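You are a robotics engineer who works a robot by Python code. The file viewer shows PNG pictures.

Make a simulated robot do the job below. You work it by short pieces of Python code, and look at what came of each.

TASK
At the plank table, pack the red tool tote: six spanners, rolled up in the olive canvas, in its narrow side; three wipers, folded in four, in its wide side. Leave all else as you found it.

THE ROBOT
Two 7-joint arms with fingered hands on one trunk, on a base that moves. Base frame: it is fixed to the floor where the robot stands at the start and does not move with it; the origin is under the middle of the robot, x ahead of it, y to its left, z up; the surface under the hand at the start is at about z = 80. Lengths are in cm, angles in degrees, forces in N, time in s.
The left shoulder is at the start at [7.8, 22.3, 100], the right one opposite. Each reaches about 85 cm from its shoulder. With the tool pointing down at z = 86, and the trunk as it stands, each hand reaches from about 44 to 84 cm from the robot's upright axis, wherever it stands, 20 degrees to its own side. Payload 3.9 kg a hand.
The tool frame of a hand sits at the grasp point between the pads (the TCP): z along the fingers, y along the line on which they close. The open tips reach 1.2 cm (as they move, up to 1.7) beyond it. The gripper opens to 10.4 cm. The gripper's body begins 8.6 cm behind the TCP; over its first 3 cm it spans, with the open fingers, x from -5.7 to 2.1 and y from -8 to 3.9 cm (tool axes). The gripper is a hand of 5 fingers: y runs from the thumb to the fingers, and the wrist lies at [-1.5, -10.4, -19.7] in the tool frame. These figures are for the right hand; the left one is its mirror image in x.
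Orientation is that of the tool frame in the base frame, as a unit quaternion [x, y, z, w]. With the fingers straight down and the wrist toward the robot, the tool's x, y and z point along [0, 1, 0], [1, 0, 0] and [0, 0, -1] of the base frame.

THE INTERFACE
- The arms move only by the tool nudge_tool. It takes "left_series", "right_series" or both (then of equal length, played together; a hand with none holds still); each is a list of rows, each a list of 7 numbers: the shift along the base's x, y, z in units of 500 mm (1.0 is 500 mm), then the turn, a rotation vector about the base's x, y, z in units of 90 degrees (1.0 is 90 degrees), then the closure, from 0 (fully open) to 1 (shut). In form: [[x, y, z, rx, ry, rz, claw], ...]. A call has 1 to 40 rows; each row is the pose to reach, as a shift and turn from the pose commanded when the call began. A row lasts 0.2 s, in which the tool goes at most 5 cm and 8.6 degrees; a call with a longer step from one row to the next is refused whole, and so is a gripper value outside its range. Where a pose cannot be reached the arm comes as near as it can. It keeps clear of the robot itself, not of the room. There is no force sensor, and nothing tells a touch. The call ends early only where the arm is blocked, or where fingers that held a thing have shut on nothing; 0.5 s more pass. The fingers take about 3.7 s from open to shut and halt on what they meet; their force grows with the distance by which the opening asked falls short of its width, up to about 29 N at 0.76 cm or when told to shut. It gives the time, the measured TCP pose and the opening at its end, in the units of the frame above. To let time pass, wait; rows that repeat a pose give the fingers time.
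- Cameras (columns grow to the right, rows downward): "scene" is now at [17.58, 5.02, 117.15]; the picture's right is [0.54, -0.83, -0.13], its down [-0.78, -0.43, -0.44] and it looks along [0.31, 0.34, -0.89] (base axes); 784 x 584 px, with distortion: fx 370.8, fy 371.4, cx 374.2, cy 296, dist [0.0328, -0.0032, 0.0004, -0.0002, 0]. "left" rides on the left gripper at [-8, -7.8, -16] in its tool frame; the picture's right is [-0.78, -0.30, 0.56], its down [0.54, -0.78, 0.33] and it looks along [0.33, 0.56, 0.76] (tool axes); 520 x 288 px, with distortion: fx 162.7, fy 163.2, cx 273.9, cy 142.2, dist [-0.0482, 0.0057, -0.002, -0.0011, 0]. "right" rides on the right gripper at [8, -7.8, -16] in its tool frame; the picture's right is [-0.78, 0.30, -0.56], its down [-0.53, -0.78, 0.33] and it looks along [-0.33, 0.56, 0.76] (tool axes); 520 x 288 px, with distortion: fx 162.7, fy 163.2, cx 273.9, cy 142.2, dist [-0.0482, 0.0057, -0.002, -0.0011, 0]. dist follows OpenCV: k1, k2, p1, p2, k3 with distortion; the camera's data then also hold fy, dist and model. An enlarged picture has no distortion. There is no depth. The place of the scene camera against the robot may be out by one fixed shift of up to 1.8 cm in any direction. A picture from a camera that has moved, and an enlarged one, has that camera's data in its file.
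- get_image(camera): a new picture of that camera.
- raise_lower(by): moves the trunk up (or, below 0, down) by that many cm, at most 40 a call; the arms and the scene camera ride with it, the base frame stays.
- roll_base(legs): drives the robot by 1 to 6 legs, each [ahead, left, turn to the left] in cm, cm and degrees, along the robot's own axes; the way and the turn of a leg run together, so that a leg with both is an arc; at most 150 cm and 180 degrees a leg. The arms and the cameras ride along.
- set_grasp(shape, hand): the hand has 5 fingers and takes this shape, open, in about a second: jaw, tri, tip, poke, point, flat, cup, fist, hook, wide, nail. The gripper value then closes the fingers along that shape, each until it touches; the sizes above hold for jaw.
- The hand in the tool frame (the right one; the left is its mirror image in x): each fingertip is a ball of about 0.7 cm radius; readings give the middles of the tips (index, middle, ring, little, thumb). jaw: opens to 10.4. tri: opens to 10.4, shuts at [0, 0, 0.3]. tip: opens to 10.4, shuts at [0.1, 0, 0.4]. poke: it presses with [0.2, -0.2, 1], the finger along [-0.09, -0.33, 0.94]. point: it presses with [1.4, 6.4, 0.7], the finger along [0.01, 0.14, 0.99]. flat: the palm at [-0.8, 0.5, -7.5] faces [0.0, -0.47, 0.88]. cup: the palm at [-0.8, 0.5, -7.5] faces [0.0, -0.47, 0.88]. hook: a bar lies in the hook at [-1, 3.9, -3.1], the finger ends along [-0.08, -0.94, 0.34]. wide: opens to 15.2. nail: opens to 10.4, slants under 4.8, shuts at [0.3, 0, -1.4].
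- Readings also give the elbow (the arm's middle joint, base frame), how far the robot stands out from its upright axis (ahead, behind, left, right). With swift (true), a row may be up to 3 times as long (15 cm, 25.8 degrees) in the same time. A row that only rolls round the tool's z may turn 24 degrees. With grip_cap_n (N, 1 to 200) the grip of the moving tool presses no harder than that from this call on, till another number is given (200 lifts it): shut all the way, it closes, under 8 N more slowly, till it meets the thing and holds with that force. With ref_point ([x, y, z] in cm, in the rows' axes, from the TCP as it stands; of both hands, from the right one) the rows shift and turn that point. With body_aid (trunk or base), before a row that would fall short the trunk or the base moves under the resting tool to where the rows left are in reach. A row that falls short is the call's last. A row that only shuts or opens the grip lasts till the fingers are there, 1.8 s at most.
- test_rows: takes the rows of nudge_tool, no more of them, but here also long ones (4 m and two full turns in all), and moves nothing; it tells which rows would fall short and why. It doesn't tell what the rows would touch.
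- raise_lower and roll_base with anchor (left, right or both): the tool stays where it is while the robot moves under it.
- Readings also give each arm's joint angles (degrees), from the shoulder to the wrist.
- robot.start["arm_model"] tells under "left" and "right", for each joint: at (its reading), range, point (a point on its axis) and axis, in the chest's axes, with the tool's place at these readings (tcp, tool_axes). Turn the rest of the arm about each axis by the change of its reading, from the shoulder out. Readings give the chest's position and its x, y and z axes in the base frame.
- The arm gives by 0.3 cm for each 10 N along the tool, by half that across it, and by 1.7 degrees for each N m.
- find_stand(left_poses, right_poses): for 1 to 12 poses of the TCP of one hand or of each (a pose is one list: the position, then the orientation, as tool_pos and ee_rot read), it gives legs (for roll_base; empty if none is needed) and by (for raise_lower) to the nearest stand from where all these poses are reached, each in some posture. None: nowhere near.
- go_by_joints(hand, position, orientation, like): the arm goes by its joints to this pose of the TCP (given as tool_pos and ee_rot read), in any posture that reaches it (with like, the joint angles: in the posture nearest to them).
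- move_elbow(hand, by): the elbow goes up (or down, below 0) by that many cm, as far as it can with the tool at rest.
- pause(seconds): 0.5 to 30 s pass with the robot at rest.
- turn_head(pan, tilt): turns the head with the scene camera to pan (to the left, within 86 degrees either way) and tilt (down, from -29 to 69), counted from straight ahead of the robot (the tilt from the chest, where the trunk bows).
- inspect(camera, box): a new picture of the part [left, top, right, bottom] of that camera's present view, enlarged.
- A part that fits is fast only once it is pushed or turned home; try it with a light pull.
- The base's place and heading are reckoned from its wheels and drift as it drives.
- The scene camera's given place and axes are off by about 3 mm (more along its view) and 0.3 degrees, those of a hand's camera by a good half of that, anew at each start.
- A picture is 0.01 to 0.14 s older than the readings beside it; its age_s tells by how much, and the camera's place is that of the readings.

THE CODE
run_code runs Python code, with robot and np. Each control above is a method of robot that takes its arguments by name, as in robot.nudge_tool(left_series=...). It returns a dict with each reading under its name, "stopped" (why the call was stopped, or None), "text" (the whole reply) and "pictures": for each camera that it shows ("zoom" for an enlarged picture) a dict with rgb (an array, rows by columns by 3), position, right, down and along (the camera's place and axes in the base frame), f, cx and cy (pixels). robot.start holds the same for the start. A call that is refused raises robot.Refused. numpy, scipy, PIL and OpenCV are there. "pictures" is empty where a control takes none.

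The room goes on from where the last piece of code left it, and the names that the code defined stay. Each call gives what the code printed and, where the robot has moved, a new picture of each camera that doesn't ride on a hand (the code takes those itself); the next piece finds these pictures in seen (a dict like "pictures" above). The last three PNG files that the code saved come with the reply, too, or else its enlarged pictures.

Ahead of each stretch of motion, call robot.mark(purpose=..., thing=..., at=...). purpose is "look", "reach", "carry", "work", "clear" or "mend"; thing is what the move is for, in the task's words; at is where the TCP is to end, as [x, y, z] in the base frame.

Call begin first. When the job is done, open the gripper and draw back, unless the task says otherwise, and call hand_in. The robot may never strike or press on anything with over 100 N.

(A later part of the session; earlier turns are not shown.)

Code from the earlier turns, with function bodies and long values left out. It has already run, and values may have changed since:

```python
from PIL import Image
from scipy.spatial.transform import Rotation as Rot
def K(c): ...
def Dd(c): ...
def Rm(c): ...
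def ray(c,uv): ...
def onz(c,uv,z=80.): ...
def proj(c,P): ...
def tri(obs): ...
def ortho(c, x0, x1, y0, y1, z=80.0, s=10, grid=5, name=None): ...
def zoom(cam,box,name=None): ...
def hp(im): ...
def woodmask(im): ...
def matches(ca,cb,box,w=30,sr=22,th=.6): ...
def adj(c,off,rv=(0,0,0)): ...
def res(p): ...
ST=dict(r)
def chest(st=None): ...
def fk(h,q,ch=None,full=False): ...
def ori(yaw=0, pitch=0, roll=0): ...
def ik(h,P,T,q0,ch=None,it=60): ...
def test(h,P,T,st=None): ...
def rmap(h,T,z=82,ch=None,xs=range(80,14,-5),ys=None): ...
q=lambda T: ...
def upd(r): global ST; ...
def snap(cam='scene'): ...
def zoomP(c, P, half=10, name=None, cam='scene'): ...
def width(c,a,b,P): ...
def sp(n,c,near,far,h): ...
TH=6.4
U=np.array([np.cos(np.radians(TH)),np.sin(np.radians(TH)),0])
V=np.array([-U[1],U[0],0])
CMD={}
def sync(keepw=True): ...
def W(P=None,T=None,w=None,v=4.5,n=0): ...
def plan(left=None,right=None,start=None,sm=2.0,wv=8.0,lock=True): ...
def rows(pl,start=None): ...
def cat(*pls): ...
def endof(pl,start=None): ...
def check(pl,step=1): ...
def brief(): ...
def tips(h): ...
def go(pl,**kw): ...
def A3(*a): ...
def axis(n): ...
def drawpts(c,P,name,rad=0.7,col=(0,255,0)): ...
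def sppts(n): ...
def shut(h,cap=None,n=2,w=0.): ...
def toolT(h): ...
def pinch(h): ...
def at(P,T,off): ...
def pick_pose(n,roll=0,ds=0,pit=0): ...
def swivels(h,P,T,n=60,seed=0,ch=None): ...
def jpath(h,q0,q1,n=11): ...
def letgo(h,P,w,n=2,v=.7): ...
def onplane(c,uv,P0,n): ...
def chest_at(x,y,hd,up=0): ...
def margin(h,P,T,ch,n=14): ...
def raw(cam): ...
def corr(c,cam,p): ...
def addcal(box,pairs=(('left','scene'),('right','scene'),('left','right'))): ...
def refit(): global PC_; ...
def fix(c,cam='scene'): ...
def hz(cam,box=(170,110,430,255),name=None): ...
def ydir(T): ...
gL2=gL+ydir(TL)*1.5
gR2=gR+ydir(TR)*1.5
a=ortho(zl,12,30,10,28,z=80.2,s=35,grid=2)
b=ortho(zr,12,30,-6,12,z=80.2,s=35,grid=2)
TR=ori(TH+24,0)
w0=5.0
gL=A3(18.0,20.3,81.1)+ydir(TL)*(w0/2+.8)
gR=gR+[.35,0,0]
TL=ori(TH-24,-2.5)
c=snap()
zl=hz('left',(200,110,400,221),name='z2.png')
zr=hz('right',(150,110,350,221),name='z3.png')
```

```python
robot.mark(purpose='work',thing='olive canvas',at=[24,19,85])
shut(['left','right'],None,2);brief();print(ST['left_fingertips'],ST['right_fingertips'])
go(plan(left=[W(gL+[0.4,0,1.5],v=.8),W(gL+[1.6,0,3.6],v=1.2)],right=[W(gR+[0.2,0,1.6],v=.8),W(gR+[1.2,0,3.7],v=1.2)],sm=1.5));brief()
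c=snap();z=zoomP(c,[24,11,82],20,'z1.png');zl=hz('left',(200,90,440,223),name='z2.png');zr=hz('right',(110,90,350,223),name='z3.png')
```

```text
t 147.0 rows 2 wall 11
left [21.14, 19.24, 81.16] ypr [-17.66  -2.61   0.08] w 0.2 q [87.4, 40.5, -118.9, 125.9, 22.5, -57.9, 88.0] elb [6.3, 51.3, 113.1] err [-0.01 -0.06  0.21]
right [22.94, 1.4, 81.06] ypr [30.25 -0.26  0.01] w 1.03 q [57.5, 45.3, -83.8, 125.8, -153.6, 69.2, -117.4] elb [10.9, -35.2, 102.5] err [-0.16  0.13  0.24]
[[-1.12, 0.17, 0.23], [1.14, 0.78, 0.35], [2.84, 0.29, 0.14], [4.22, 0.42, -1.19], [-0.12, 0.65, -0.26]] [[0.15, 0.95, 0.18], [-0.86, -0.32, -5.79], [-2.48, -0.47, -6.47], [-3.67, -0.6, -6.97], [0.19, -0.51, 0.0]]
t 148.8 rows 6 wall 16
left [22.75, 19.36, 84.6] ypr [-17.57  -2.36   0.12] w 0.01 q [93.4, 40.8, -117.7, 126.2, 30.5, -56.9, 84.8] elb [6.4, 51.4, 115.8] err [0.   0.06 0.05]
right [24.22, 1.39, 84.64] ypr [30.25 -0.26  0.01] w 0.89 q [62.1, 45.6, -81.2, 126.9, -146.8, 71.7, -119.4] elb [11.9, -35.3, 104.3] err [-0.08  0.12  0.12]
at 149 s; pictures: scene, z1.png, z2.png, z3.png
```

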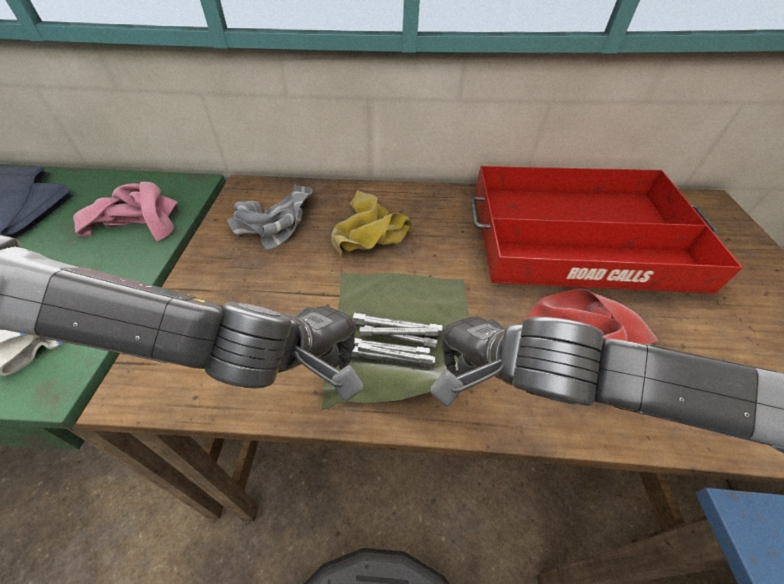

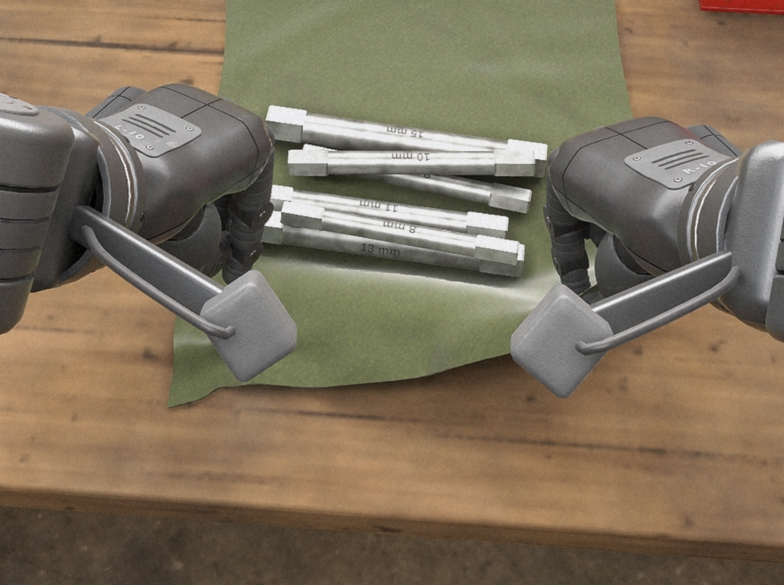

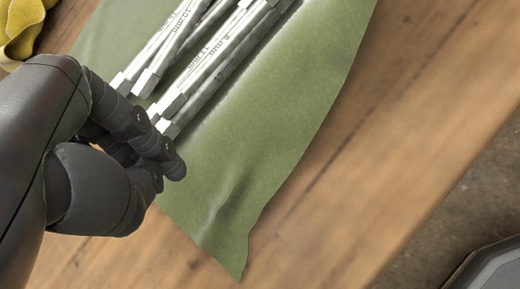

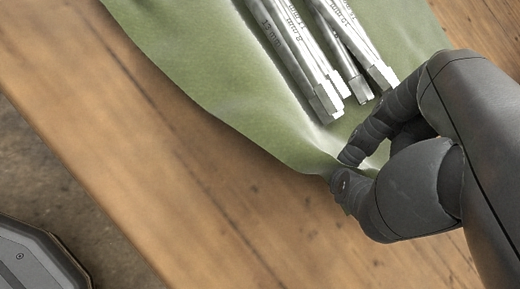

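```python
robot.mark(purpose='mend',thing='olive canvas',at=[21,19,81.2])
TL=ori(TH-24,0)
go(plan(left=[W(gL+[0,0,4.5],TL,2)]))
upd(robot.set_grasp(shape='tip',hand='left'));CMD['left'][2]=10.4
go(plan(left=[W(gL+[0,0,2.8],w=5.0)]));brief();print(ST['left_fingertips'])
c=snap();z=zoomP(c,[21,17,81],12,'z1.png');zl=hz('left',(200,110,440,243),name='z2.png');ortho(zl,12,32,8,28,z=80.3,s=35,grid=2,name='o0.png');
```

```text
t 150.5 rows 6 wall 13
t 154.9 rows 12 wall 26
left [21.19, 19.3, 83.83] ypr [-17.5   -0.05  -0.32] w 4.98 q [93.1, 40.5, -118.5, 127.2, 31.8, -57.6, 85.1] elb [6.5, 51.3, 115.7] err [ 0.04 -0.    0.08]
right [24.21, 1.4, 84.62] ypr [30.25 -0.26  0.01] w 0.89 q [62.0, 45.6, -81.3, 126.8, -146.9, 71.6, -119.4] elb [11.9, -35.3, 104.3] err [-0.09  0.13  0.1 ]
[[0.0, 3.13, 0.4], [0.94, -0.46, -4.72], [2.45, -0.65, -5.47], [3.6, -0.88, -6.15], [0.06, -3.28, 0.24]]
at 155 s; pictures: scene, z1.png, z2.png, o0.png
```

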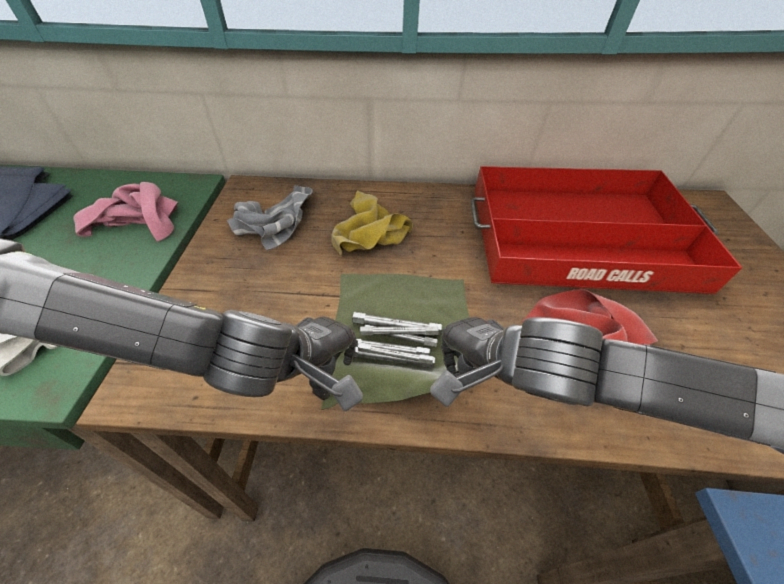

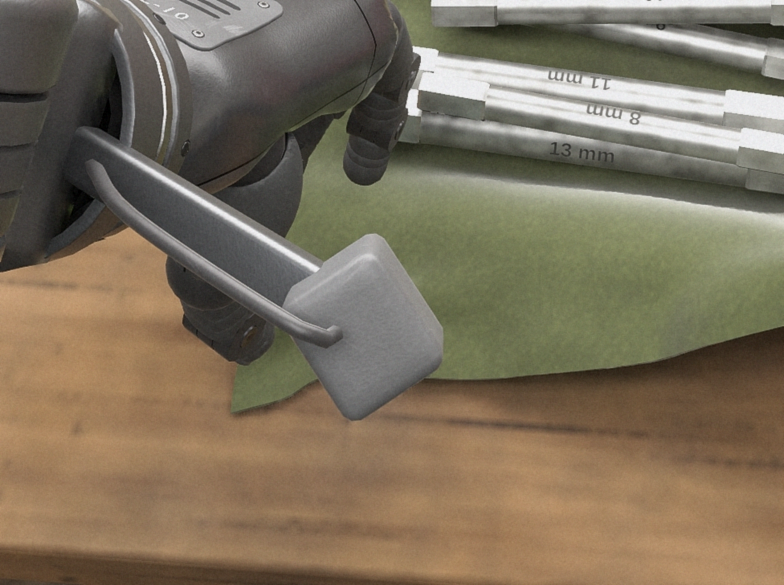

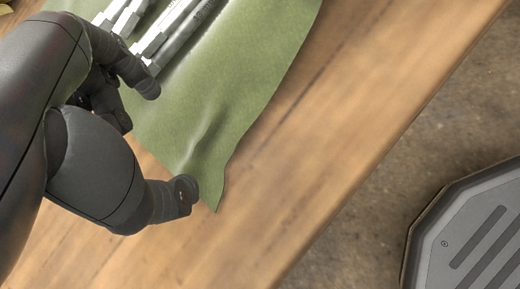

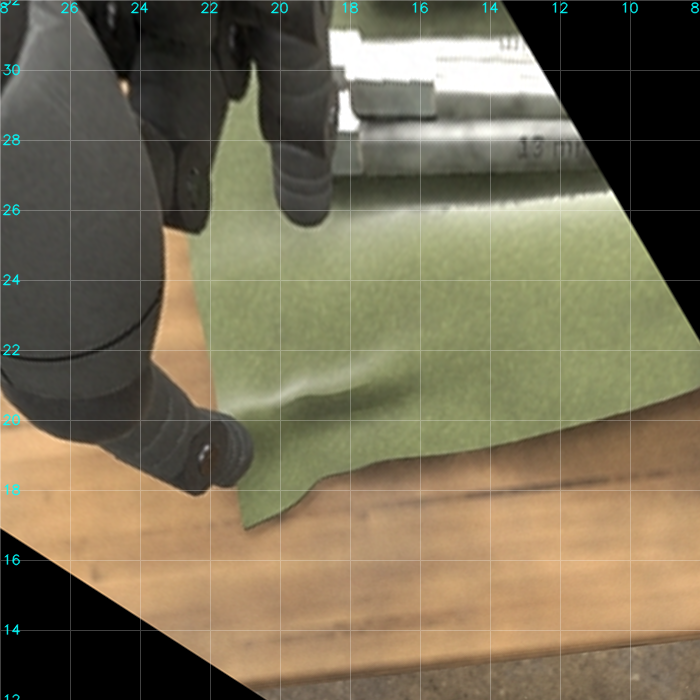

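```python
TL=ori(TH-22,-1);gL=A3(18.15,19.8,80.9)+ydir(TL)*3.28
go(plan(left=[W(gL+[0,0,.7],TL,v=1.5),W(gL,v=.6)],sm=1));print(tips('left')[[0,4]])
shut('left',None,2);print(ST['left_grip_width'],ST['left_fingertips'])
robot.mark(purpose='work',thing='olive canvas',at=[24,19,85])
go(plan(left=[W(gL+[0.4,0,1.5],v=.8),W(gL+[1.8,0.2,3.7],v=1.2)],sm=1.5));brief()
c=snap();z=zoomP(c,[24,11,82],20,'z1.png');zl=hz('left',(200,90,440,223),name='z2.png');zr=hz('right',(110,90,350,223),name='z3.png')
```

```text
t 156.0 rows 4 wall 8
[[24.39 17.99 80.9 ]
 [18.05 19.72 80.84]]
t 159.6 rows 2 wall 31
0.0 [[-0.18, 0.19, 0.44], [0.86, -0.35, -5.51], [2.48, -0.75, -6.16], [3.62, -0.65, -6.8], [0.06, -1.14, 0.34]]
t 161.1 rows 6 wall 13
left [23.18, 19.15, 84.69] ypr [-15.52  -1.1   -0.26] w 0.0 q [93.7, 39.5, -116.9, 124.9, 33.4, -57.9, 85.3] elb [6.9, 50.9, 116.0] err [0.07 0.03 0.09]
right [24.22, 1.39, 84.63] ypr [30.25 -0.26  0.01] w 0.89 q [62.1, 45.6, -81.2, 126.9, -146.8, 71.7, -119.4] elb [11.9, -35.3, 104.3] err [-0.08  0.12  0.11]
at 161 s; pictures: scene, z1.png, z2.png, z3.png
```

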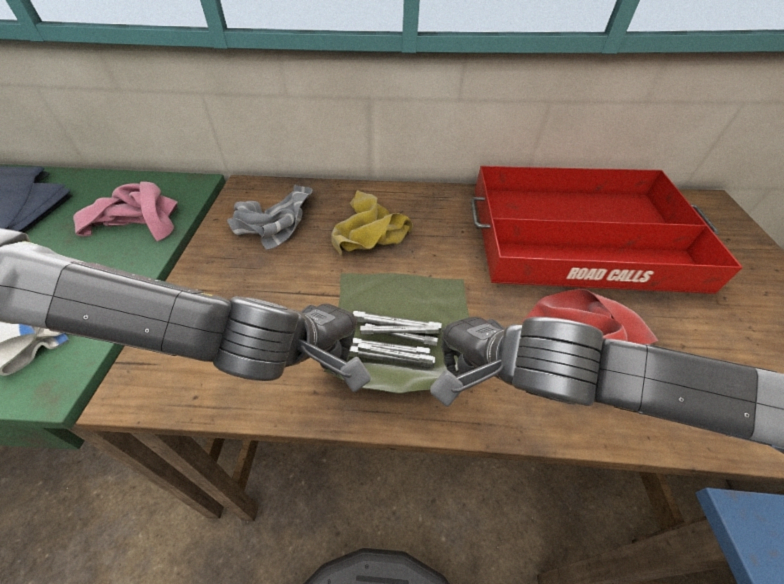

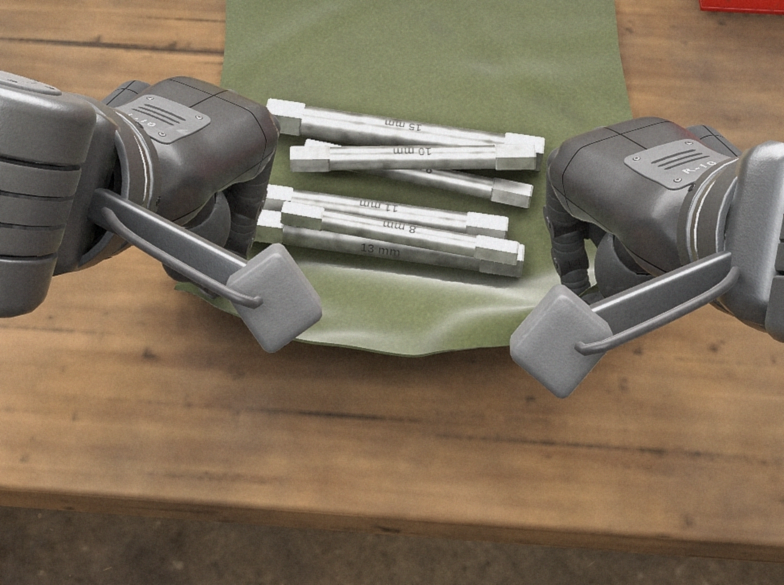

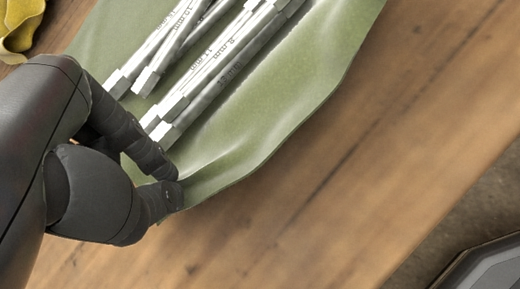

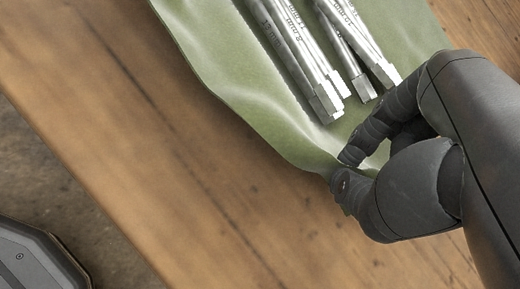

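```python
def Rv(a): return Rot.from_rotvec(V*np.radians(a)).as_matrix()
TL0,TR0=CMD['left'][1],CMD['right'][1]
def both(x,z,a,v=1.5,yl=19.2,yr=1.3):
    dy=(x-23.7)*.1
    return W([x-.8,yl+dy,z],Rv(a)@TL0,v=v),W([x+.8,yr+dy,z],Rv(a)@TR0,v=v)
ws=[both(26,86.3,12),both(29,86.7,26),both(32,85.9,40)]
pl=plan(left=[a for a,b in ws],right=[b for a,b in ws],wv=6)
ws2=[both(34.5,84.8,52)]
t=check(cat(pl,plan(left=[a for a,b in ws2],right=[b for a,b in ws2],start=endof(pl))))
if 'every row' in t['text']:
    robot.mark(purpose='work',thing='olive canvas',at=[33.7,20.3,84.8])
    go(pl);brief()
    c=snap();z=zoomP(c,[30,11,82],20,'z1.png');zl=hz('left',(200,70,460,214),name='z2.png');zr=hz('right',(90,70,350,214),name='z3.png')
```

```text
rows 13 step 1 | every row is in reach
t 163.6 rows 9 wall 20
left [31.2, 20.02, 85.97] ypr [-21.11  35.27 -17.5 ] w 0.0 q [93.3, 23.4, -109.1, 71.7, 109.9, -65.4, 24.7] elb [12.2, 43.3, 116.1] err [-0.   -0.01  0.07]
right [32.69, 2.29, 86.02] ypr [36.64 35.78 19.07] w 0.89 q [74.0, 26.3, -75.5, 73.0, -93.8, 84.3, -154.6] elb [18.5, -25.2, 107.3] err [-0.11  0.16  0.12]
at 164 s; pictures: scene, z1.png, z2.png, z3.png
```

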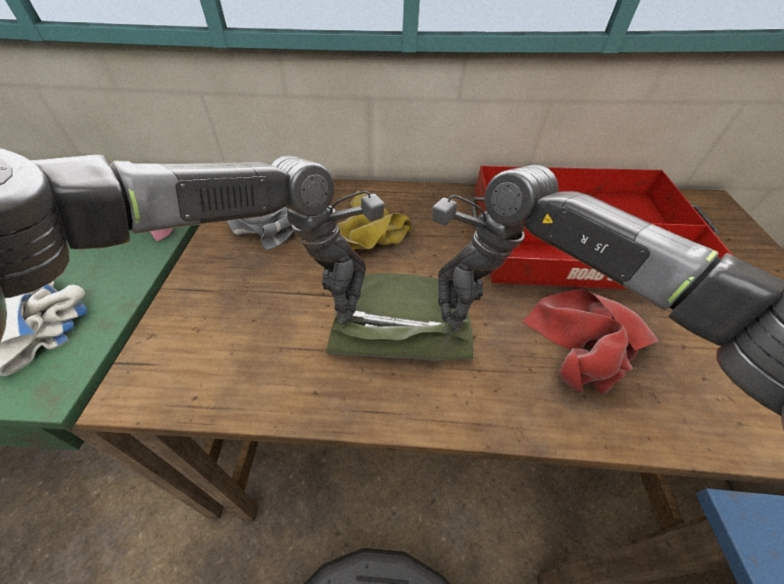

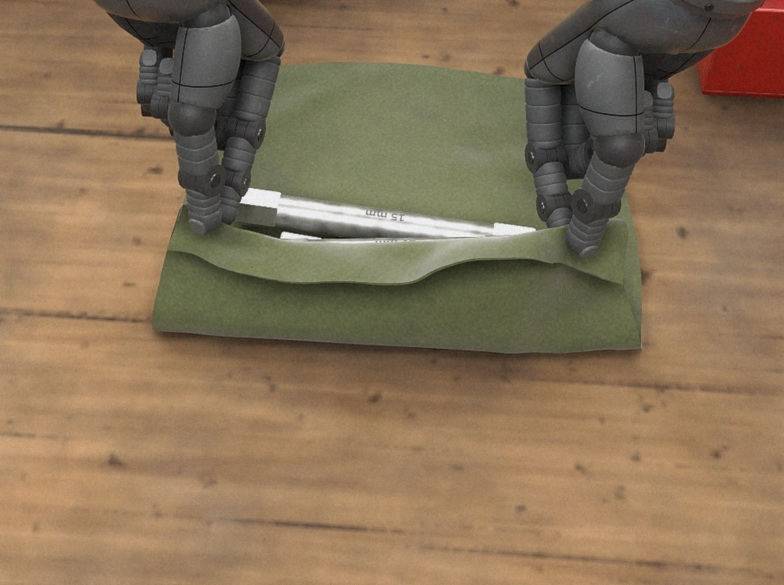

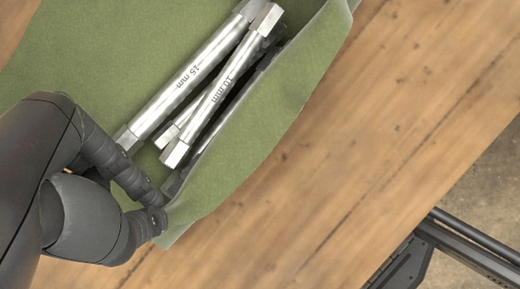

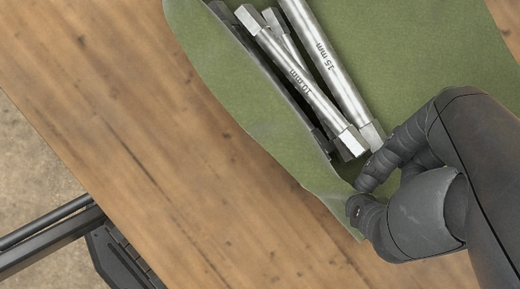

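```python
print(onz(z,[(153,328),(641,347)],80.6),onz(z,[(280,208),(500,232)],81.1))
for a in(62,55):
    ws2=[both(35.2,84.9,a,v=1.2)]
    pl=plan(left=[a for a,b in ws2],right=[b for a,b in ws2],wv=6);t=check(pl)
    if 'every row' in t['text']:break
assert 'every row' in t['text']
go(pl);brief()
c=snap();z=zoomP(c,[32,11,82],17,'z1.png');zl=hz('left',(200,40,480,195),name='z2.png');zr=hz('right',(70,40,350,195),name='z3.png')
print(tips('left')[[0,4]],tips('right')[[0,4]])
```

```text
[[26.66 22.88 80.6 ]
 [30.14 -1.63 80.6 ]] [[35.1  18.   81.1 ]
 [35.68  6.03 81.1 ]]
rows 6 step 1 | left hand would fall short: row 5, 6 (row 5: the arm is stretched; short by 0.4 cm and 2.0 degrees; the last pose is in reach with the trunk moved by -15.0 cm; with body_aid the robot looks for a place from which the rows are in reach) / right hand would fall short: row 5, 6 (row 5: joint 7 at its end (1 is at the shoulder); short by 0.8 cm and 4.0 degrees; the last pose is in reach with the trunk moved by -15.0 cm; with body_aid the robot looks for a place from which the rows are in reach)
rows 5 step 1 | right hand would fall short: row 5 (row 5: joint 7 at its end (1 is at the shoulder); short by 0.3 cm and 1.0 degrees; another posture of the arm reaches the last pose; with body_aid the robot looks for a place from which the rows are in reach)
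Traceback (most recent call last):
  File "code66", line 7, in <module>
    assert 'every row' in t['text']
           ^^^^^^^^^^^^^^^^^^^^^^^^
AssertionError
at 164 s; pictures: scene
```

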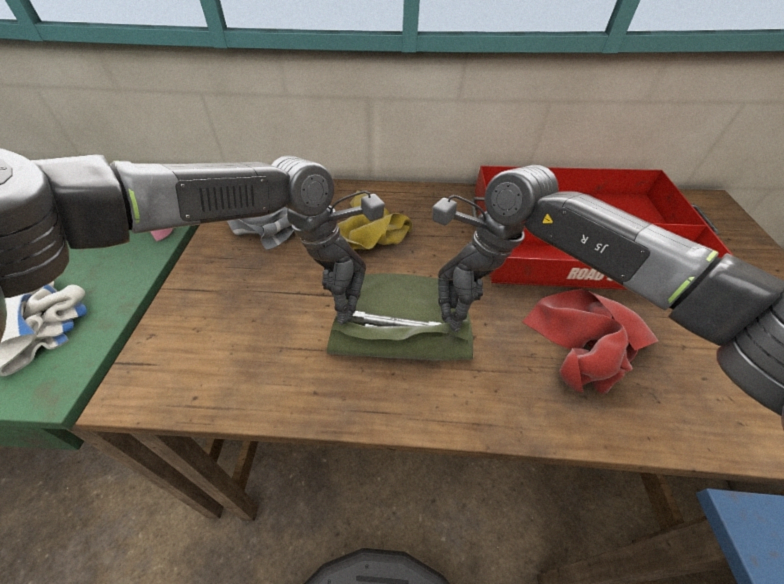

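```python
ws2=[both(35.0,84.9,50,v=1.2)]
pl=plan(left=[a for a,b in ws2],right=[b for a,b in ws2],wv=6);t=check(pl)
assert 'every row' in t['text']
go(pl);brief()
c=snap();z=zoomP(c,[32,11,82],17,'z1.png');zl=hz('left',(200,40,480,195),name='z2.png');zr=hz('right',(70,40,350,195),name='z3.png')
print(tips('left')[[0,4]],tips('right')[[0,4]])
```

```text
rows 5 step 1 | every row is in reach
t 165.0 rows 5 wall 14
left [34.18, 20.33, 84.98] ypr [-24.96  44.12 -23.84] w 0.0 q [87.6, 11.2, -107.3, 42.5, 119.2, -79.6, 9.9] elb [14.5, 36.7, 113.0] err [-0.02  0.    0.08]
right [35.7, 2.58, 85.01] ypr [41.05 44.33 25.84] w 0.89 q [76.1, 14.1, -75.6, 44.6, -88.6, 91.5, -168.4] elb [19.9, -18.2, 107.7] err [-0.1   0.15  0.11]
[[33.95 20.06 84.61]
 [33.19 20.7  85.53]] [[35.88  3.15 84.21]
 [35.3   2.44 85.33]]
at 165 s; pictures: scene, z1.png, z2.png, z3.png
```

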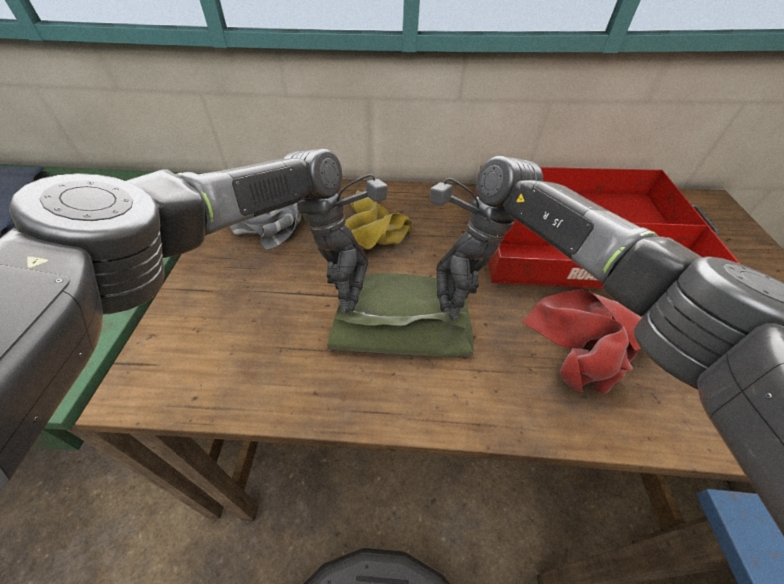

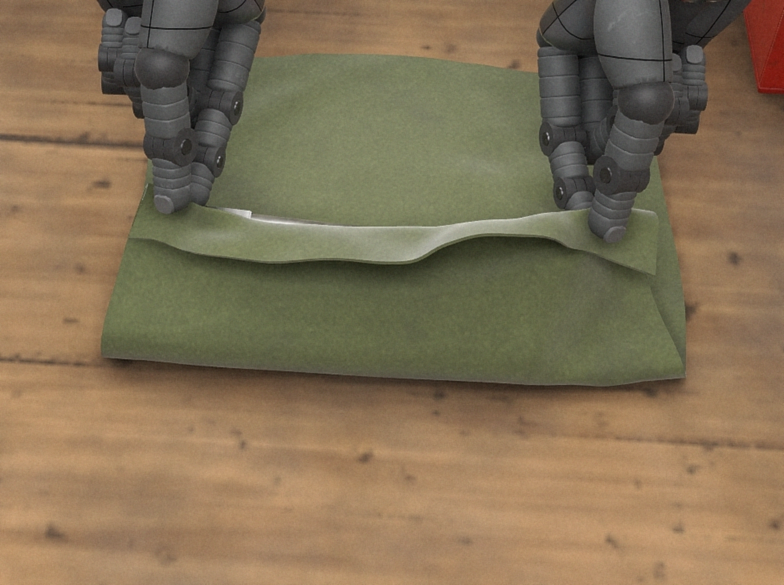

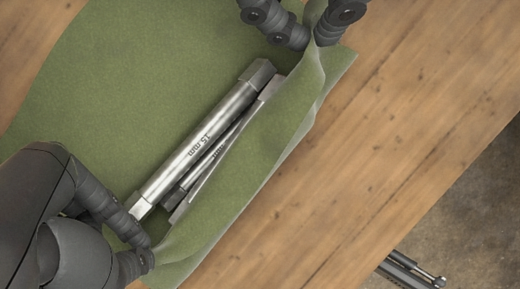

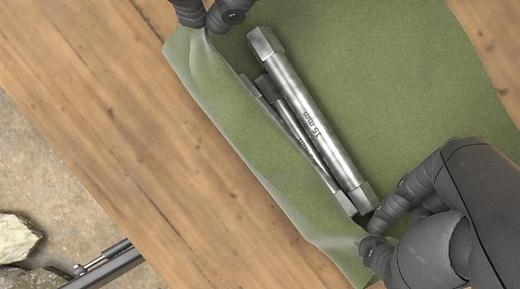

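```python
a=ortho(zl,26,52,-4,26,z=81.1,s=22,grid=2);b=ortho(zr,26,52,-4,26,z=81.1,s=22,grid=2);Image.fromarray(np.hstack([a,b])).save('o0.png')
robot.mark(purpose='clear',thing='olive canvas',at=[41,22,88])
shut(['left','right'],None,2,2.4)
pL,pR=CMD['left'][0],CMD['right'][0]
TLf=ori(TH-15,0);TRf=ori(TH+15,0)
pl=plan(left=[W(pL+U*2.2+[0,0.3,.3],Rv(42)@TL0,3,v=1.2),W([42,22,87.5],TLf,5,v=3)],right=[W(pR+U*2.2+[0,-.3,.3],Rv(42)@TR0,3,v=1.2),W([43.5,2,87.5],TRf,5,v=3)]);t=check(pl);assert 'every row' in t['text']
go(pl);brief()
c=snap();z=zoomP(c,[35,11,82],18,'z1.png');zl=hz('left',(200,60,520,237),name='z2.png')
```

```text
t 166.6 rows 2 wall 12
rows 10 step 1 | every row is in reach
t 168.9 rows 10 wall 9
left [41.96, 21.96, 87.58] ypr [-8.6  -0.07  0.09] w 4.94 q [102.9, 23.7, -123.0, 84.0, 66.3, -38.5, 63.5] elb [11.7, 43.6, 120.8] err [-0.04 -0.04  0.08]
right [43.4, 2.11, 87.68] ypr [21.76  0.03  0.25] w 4.79 q [75.7, 32.8, -80.8, 87.6, -129.7, 61.3, -134.2] elb [17.5, -28.6, 108.4] err [-0.1   0.11  0.18]
at 169 s; pictures: scene, o0.png, z1.png, z2.png
```

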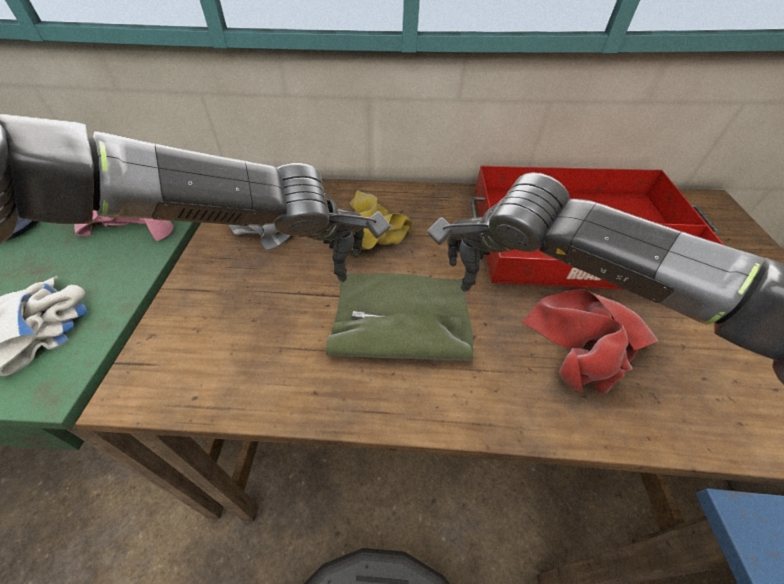

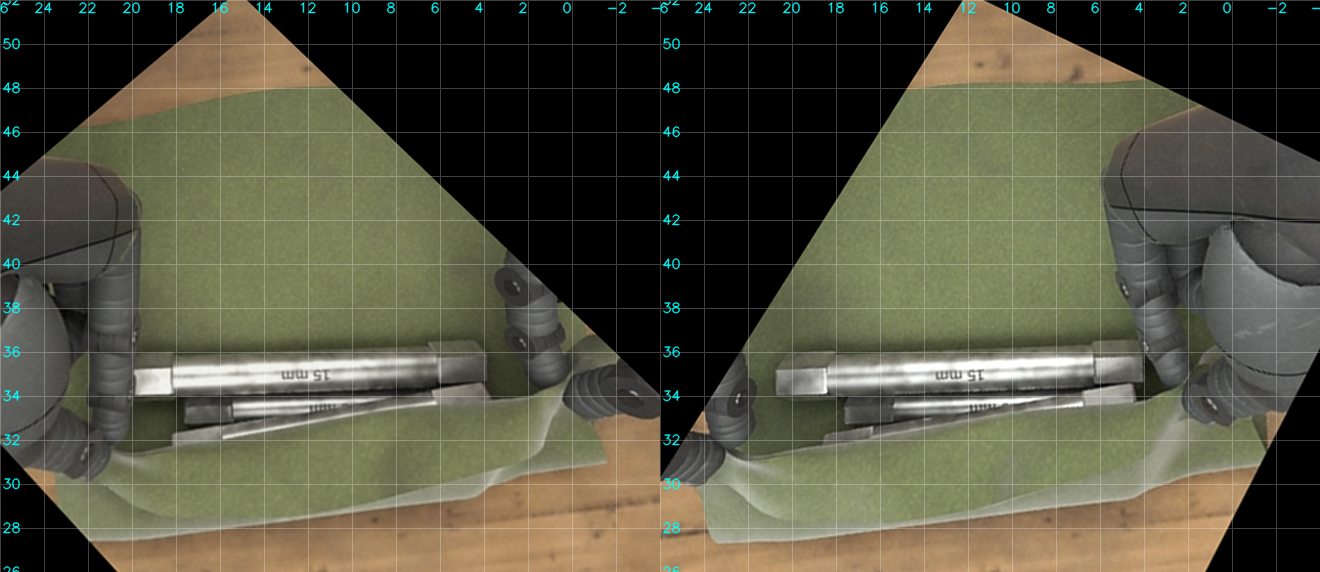

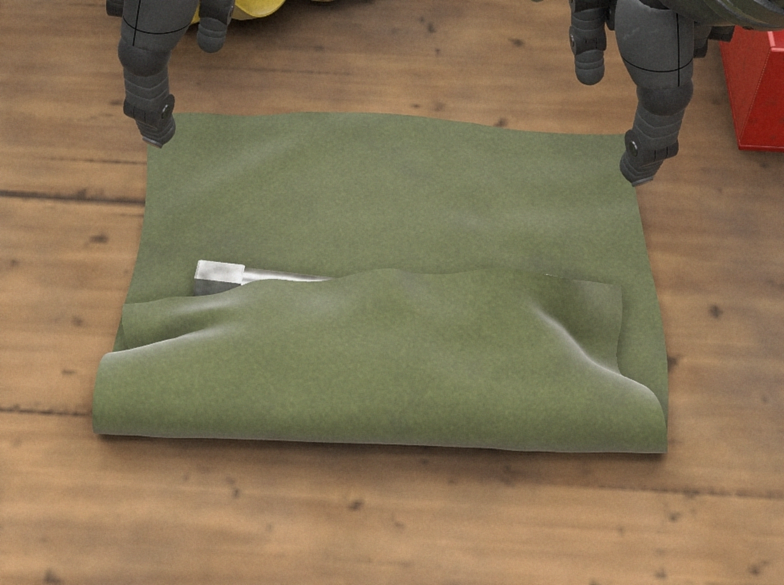

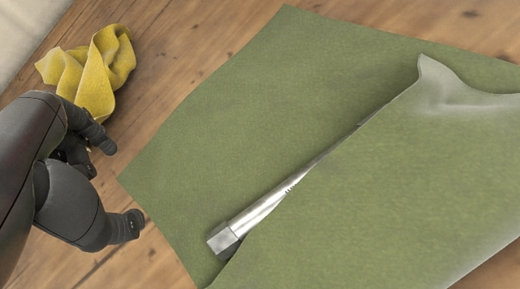

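```python
zr=hz('right',(0,60,320,237))
ortho(z,24,52,-6,28,z=80.2,s=25,grid=2,name='o0.png')
print(onz(z,[(160,113),(200,114),(340,112),(590,134),(620,135)],80.2),onz(zl,[(117,178),(284,4)],80.2))
```

```text
[[46.1  24.94 80.2 ]
 [46.41 22.85 80.2 ]
 [47.91 15.61 80.2 ]
 [48.7   2.57 80.2 ]
 [48.91  1.03 80.2 ]] [[45.95 25.37 80.2 ]
 [49.17  0.68 80.2 ]]
at 169 s; pictures: o0.png
```

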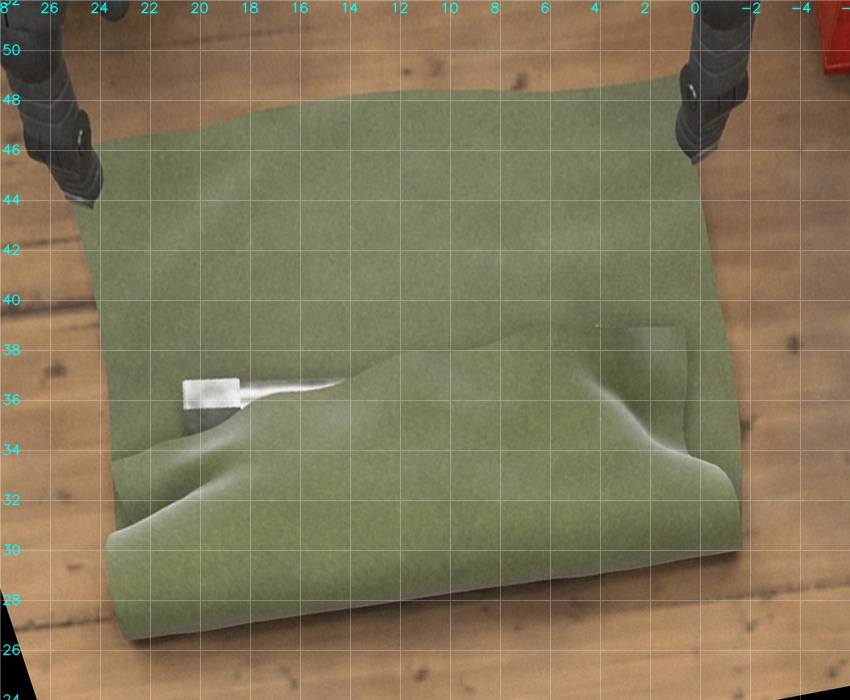

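```python
TLf=ori(TH-15,-1,-5);TRf=ori(TH+15,0,5)
gL=A3(45.85,21.6,80.9)-ydir(TLf)*3.2;gR=A3(47.95,3.6,80.82)-ydir(TRf)*3.2
robot.mark(purpose='reach',thing='olive canvas',at=list(gL))
pl=plan(left=[W(gL+[0,0,1.2],TLf,5,v=2.5),W(gL,v=.6)],right=[W(gR+[0,0,1.2],TRf,5,v=2.5),W(gR,v=.6)],sm=1.5);t=check(pl);assert 'every row' in t['text']
go(pl);print(tips('left')[[0,4]],tips('right')[[0,4]])
robot.mark(purpose='work',thing='olive canvas',at=[28,20,84.5])
shut(['left','right'],None,2);print(ST['left_grip_width'],ST['left_fingertips'],ST['right_grip_width'],ST['right_fingertips'])
go(plan(left=[W(gL+[-0.2,0,1.5],v=.8),W(gL+[-1.5,0,4.2],v=1.3)],right=[W(gR+[-0.2,0,1.6],v=.8),W(gR+[-1.6,0,4.3],v=1.3)],sm=1.5));brief()
c=snap();z=zoomP(c,[36,11,82],20,'z1.png');zl=hz('left',(200,90,480,245),name='z2.png');zr=hz('right',(70,90,350,245),name='z3.png')
```

```text
rows 6 step 1 | every row is in reach
t 170.6 rows 6 wall 6
[[45.99 21.6  80.89]
 [39.41 22.5  80.91]] [[47.77  3.84 80.81]
 [41.84  1.4  80.95]]
t 174.0 rows 2 wall 29
0.0 [[-0.29, -0.22, 0.25], [0.91, -0.32, -5.27], [2.4, -0.65, -6.06], [3.58, -0.69, -6.7], [0.28, -0.83, 0.17]] 0.0 [[0.18, 0.18, 0.38], [-0.88, -0.45, -5.46], [-2.41, -0.71, -6.16], [-3.56, -0.74, -6.73], [0.16, -1.11, 0.37]]
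t 175.7 rows 6 wall 15
left [41.22, 22.08, 85.16] ypr [-8.48 -1.02 -4.96] w 0.0 q [99.5, 26.5, -122.9, 84.8, 62.7, -33.0, 66.8] elb [11.2, 45.0, 119.0] err [0.03 0.   0.06]
right [43.28, 2.55, 85.22] ypr [21.7  -0.05  5.02] w 0.0 q [72.5, 33.2, -80.2, 85.5, -128.1, 55.6, -134.7] elb [16.9, -28.9, 107.0] err [-0.09  0.12  0.1 ]
at 176 s; pictures: scene, z1.png, z2.png, z3.png
```

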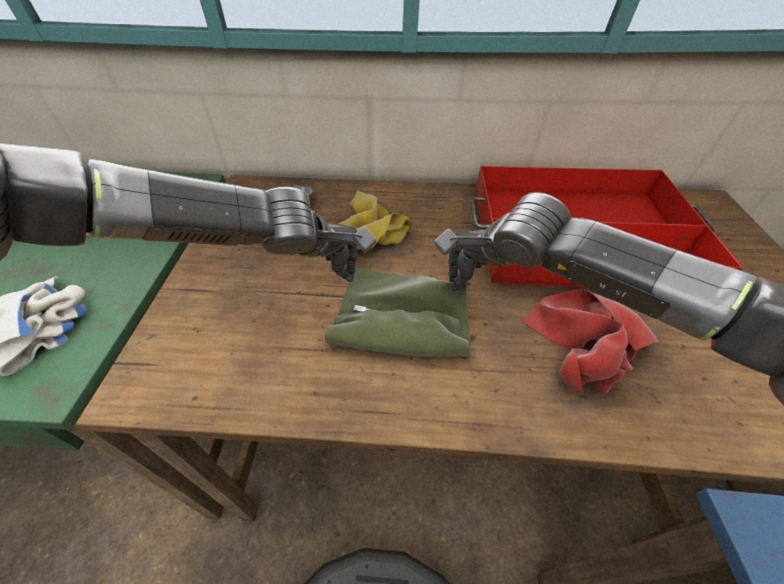

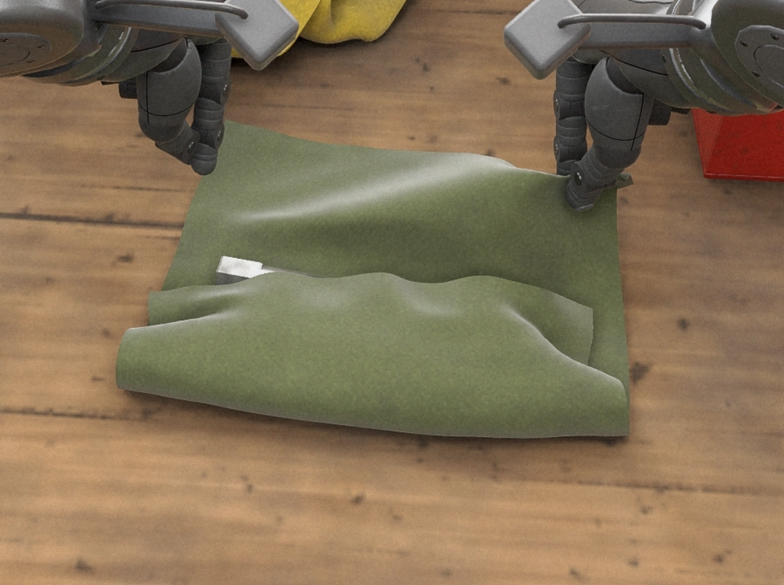

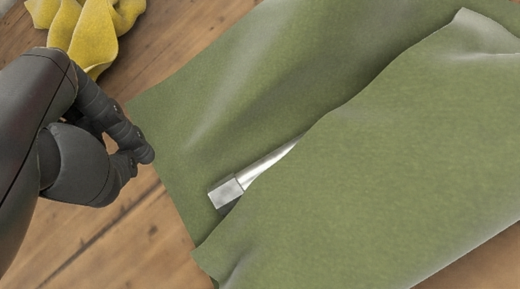

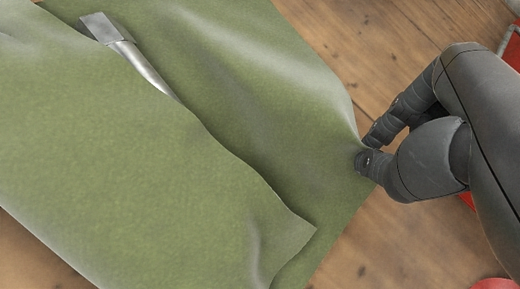

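```python
a=ortho(z,26,54,-4,28,z=80.2,s=22,grid=2);b=ortho(zl,26,54,-4,28,z=80.2,s=22,grid=2);Image.fromarray(np.hstack([a,b])).save('o0.png')
print(tri([(z,(224,120)),(zl,(126,104))]),onz(zl,(126,104),80.2))
print('E left end',onz(zl,(222,193),82.1),onz(z,(238,260),82.1))
```

```text
(array([47.98, 22.63, 80.77]), [0.10636675296452988, 0.10636675296452261]) [48.38 22.67 80.2 ]
E left end [36.39 19.42 82.1 ] [36.63 19.34 82.1 ]
at 176 s; pictures: o0.png
```

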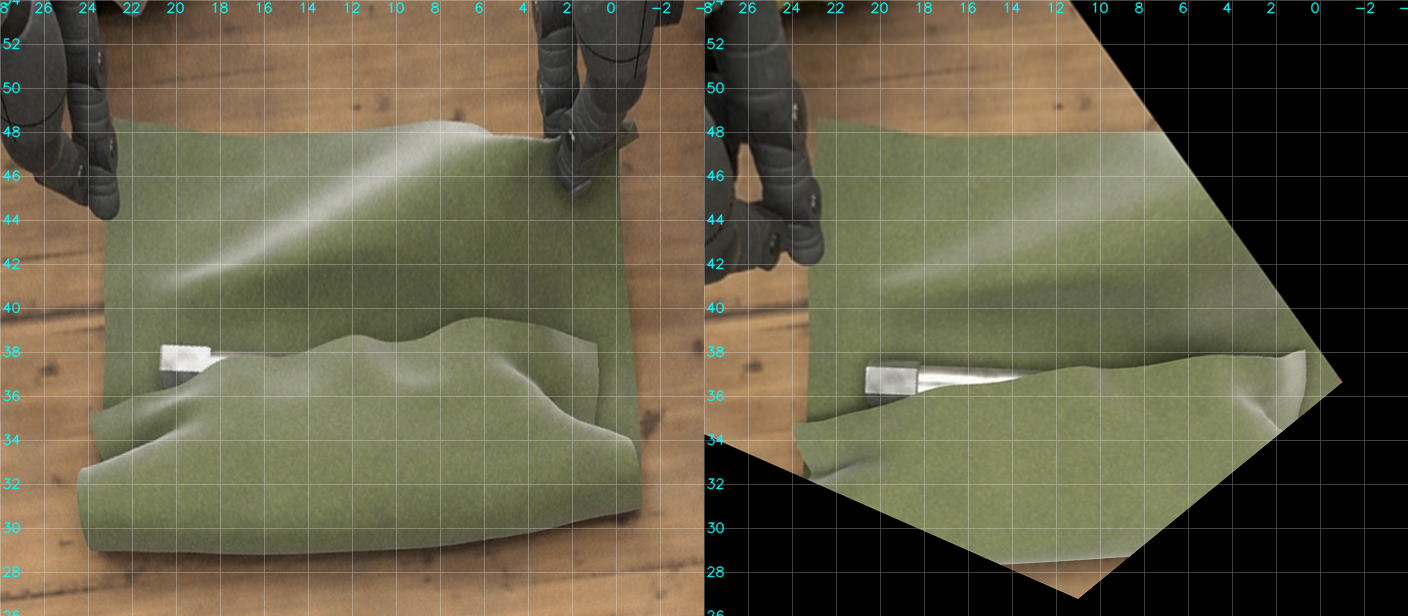

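```python
TLf=ori(TH-17,.6,-5)
gL=A3(47.2,20.2,80.85)-ydir(TLf)*3.3
robot.mark(purpose='mend',thing='olive canvas',at=list(gL))
pl=plan(left=[W(gL+[0,0,2.5],TLf,5.2,v=2.5),W(gL,v=.8)],sm=1.5);t=check(pl);assert 'every row' in t['text']
go(pl);print(tips('left')[[0,4]])
shut('left',None,2);print(ST['left_grip_width'],ST['left_fingertips'])
c=snap();z=zoomP(c,[42,18,82],12,'z1.png');zl=hz('left',(200,110,420,232),name='z2.png')
```

```text
rows 14 step 1 | every row is in reach
t 178.9 rows 14 wall 25
[[47.24 20.11 80.81]
 [40.75 21.33 80.89]]
t 182.7 rows 2 wall 35
0.0 [[-0.04, 0.61, 0.46], [0.83, -0.34, -5.59], [2.55, -0.75, -6.25], [3.61, -0.8, -6.84], [0.04, -0.68, 0.34]]
at 183 s; pictures: scene, z1.png, z2.png
```

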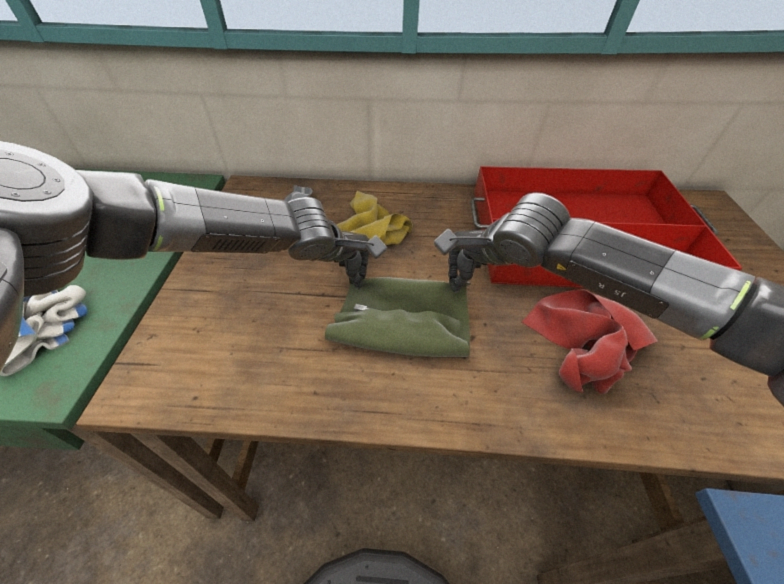

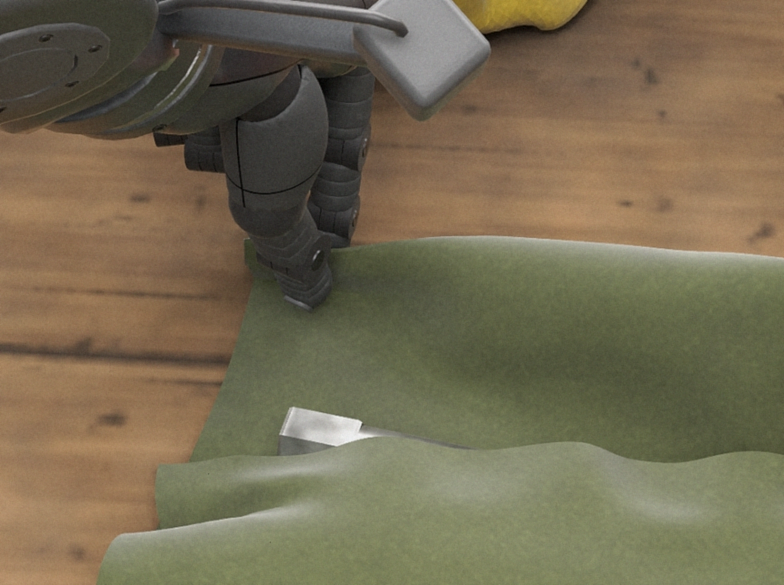

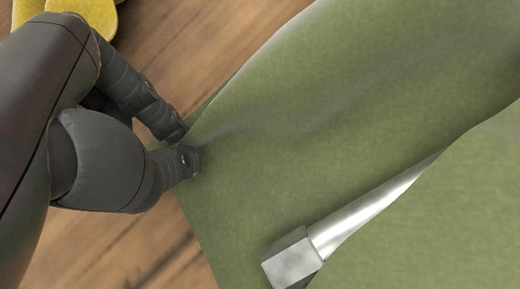

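```python
TL0,TR0=CMD['left'][1],CMD['right'][1]
robot.mark(purpose='work',thing='olive canvas',at=[31,20.5,84.8])
Lw=[W([43.6,20.7,82.4],v=.8),W([42.2,20.7,85],Rv(-3)@TL0,v=1.4),W([39.3,20.8,87],Rv(-9)@TL0,v=1.5),W([36,20.8,87.2],Rv(-15)@TL0,v=1.5),W([33,20.7,86.2],Rv(-21)@TL0,v=1.5)]
Rw=[W([43.2,2.4,85.3],v=1),W([42,2.4,86.3],Rv(-3)@TR0,v=1.4),W([39,2.3,87.8],Rv(-9)@TR0,v=1.5),W([35.7,2.2,87.8],Rv(-15)@TR0,v=1.5),W([32.7,2.1,86.5],Rv(-21)@TR0,v=1.5)]
pl=plan(left=Lw,right=Rw,wv=6,sm=1.5)
Lw2=[W([30.6,20.6,84.6],Rv(-26)@TL0,v=1)];Rw2=[W([30.4,2,84.6],Rv(-26)@TR0,v=1)]
t=check(cat(pl,plan(left=Lw2,right=Rw2,start=endof(pl))));assert 'every row' in t['text']
go(pl);brief()
c=snap();z=zoomP(c,[33,11,82],18,'z1.png');zl=hz('left',(200,50,480,205),name='z2.png');zr=hz('right',(70,50,350,205),name='z3.png')
```

```text
rows 18 step 1 | right hand would fall short: row 12, 13, 14, 15, 16, 17, 18 (row 12: joint 5 at its end (1 is at the shoulder); short by 1.1 cm and 2.0 degrees; another posture of the arm reaches the last pose; with body_aid the robot looks for a place from which the rows are in reach)
Traceback (most recent call last):
  File "code73", line 8, in <module>
    t=check(cat(pl,plan(left=Lw2,right=Rw2,start=endof(pl))));assert 'every row' in t['text']
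                                                                     ^^^^^^^^^^^^^^^^^^^^^^^^
AssertionError
at 183 s; pictures: scene
```

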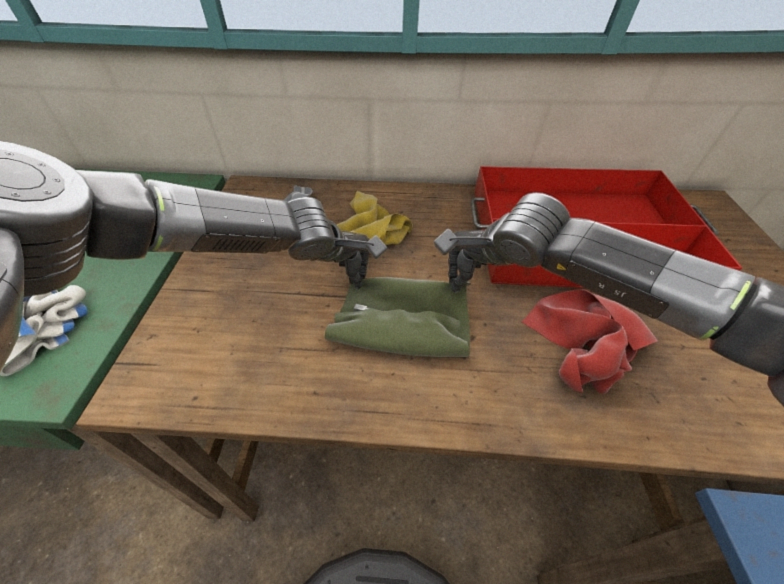

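```python
for k in(.75,.55,.35):
    Lw=[W([43.6,20.7,82.4],v=.8),W([42.2,20.7,85],Rv(-3)@TL0,v=1.4),W([39.3,20.8,87],Rv(-8)@TL0,v=1.5),W([36,20.8,87.2],Rv(-13)@TL0,v=1.5),W([33,20.7,86.2],Rv(-17)@TL0,v=1.5)]
    Rw=[W([43.2,2.4,85.3],v=1),W([42,2.4,86.3],Rv(-3*k)@TR0,v=1.4),W([39,2.3,87.8],Rv(-9*k)@TR0,v=1.5),W([35.7,2.2,87.8],Rv(-15*k)@TR0,v=1.5),W([32.7,2.1,86.5],Rv(-21*k)@TR0,v=1.5)]
    pl=plan(left=Lw,right=Rw,wv=6,sm=1.5)
    Lw2=[W([30.6,20.6,84.6],Rv(-20)@TL0,v=1)];Rw2=[W([30.0,2,84.6],Rv(-23*k)@TR0,v=1)]
    t=check(cat(pl,plan(left=Lw2,right=Rw2,start=endof(pl))))
    if 'every row' in t['text']:break
assert 'every row' in t['text'];print(k)
go(pl);brief()
c=snap();z=zoomP(c,[33,11,82],18,'z1.png');zl=hz('left',(200,50,480,205),name='z2.png');zr=hz('right',(70,50,350,205),name='z3.png')
```

```text
rows 19 step 1 | right hand would fall short: row 16, 17, 18, 19 (row 16: joint 5 at its end (1 is at the shoulder); short by 0.9 cm and 1.0 degrees; another posture of the arm reaches the last pose; with body_aid the robot looks for a place from which the rows are in reach)
rows 19 step 1 | every row is in reach
0.55
t 187.1 rows 13 wall 56
left [33.05, 20.74, 86.32] ypr [-11.17 -15.91   0.17] w 0.0 q [92.4, 38.3, -117.0, 113.7, 17.2, -52.2, 94.0] elb [7.3, 50.3, 115.5] err [0.05 0.04 0.12]
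right [32.61, 2.22, 86.63] ypr [ 21.92 -10.87   1.95] w 0.0 q [64.7, 43.9, -81.4, 117.9, -155.3, 64.7, -111.8] elb [12.9, -34.4, 105.1] err [-0.09  0.12  0.13]
at 188 s; pictures: scene, z1.png, z2.png, z3.png
```

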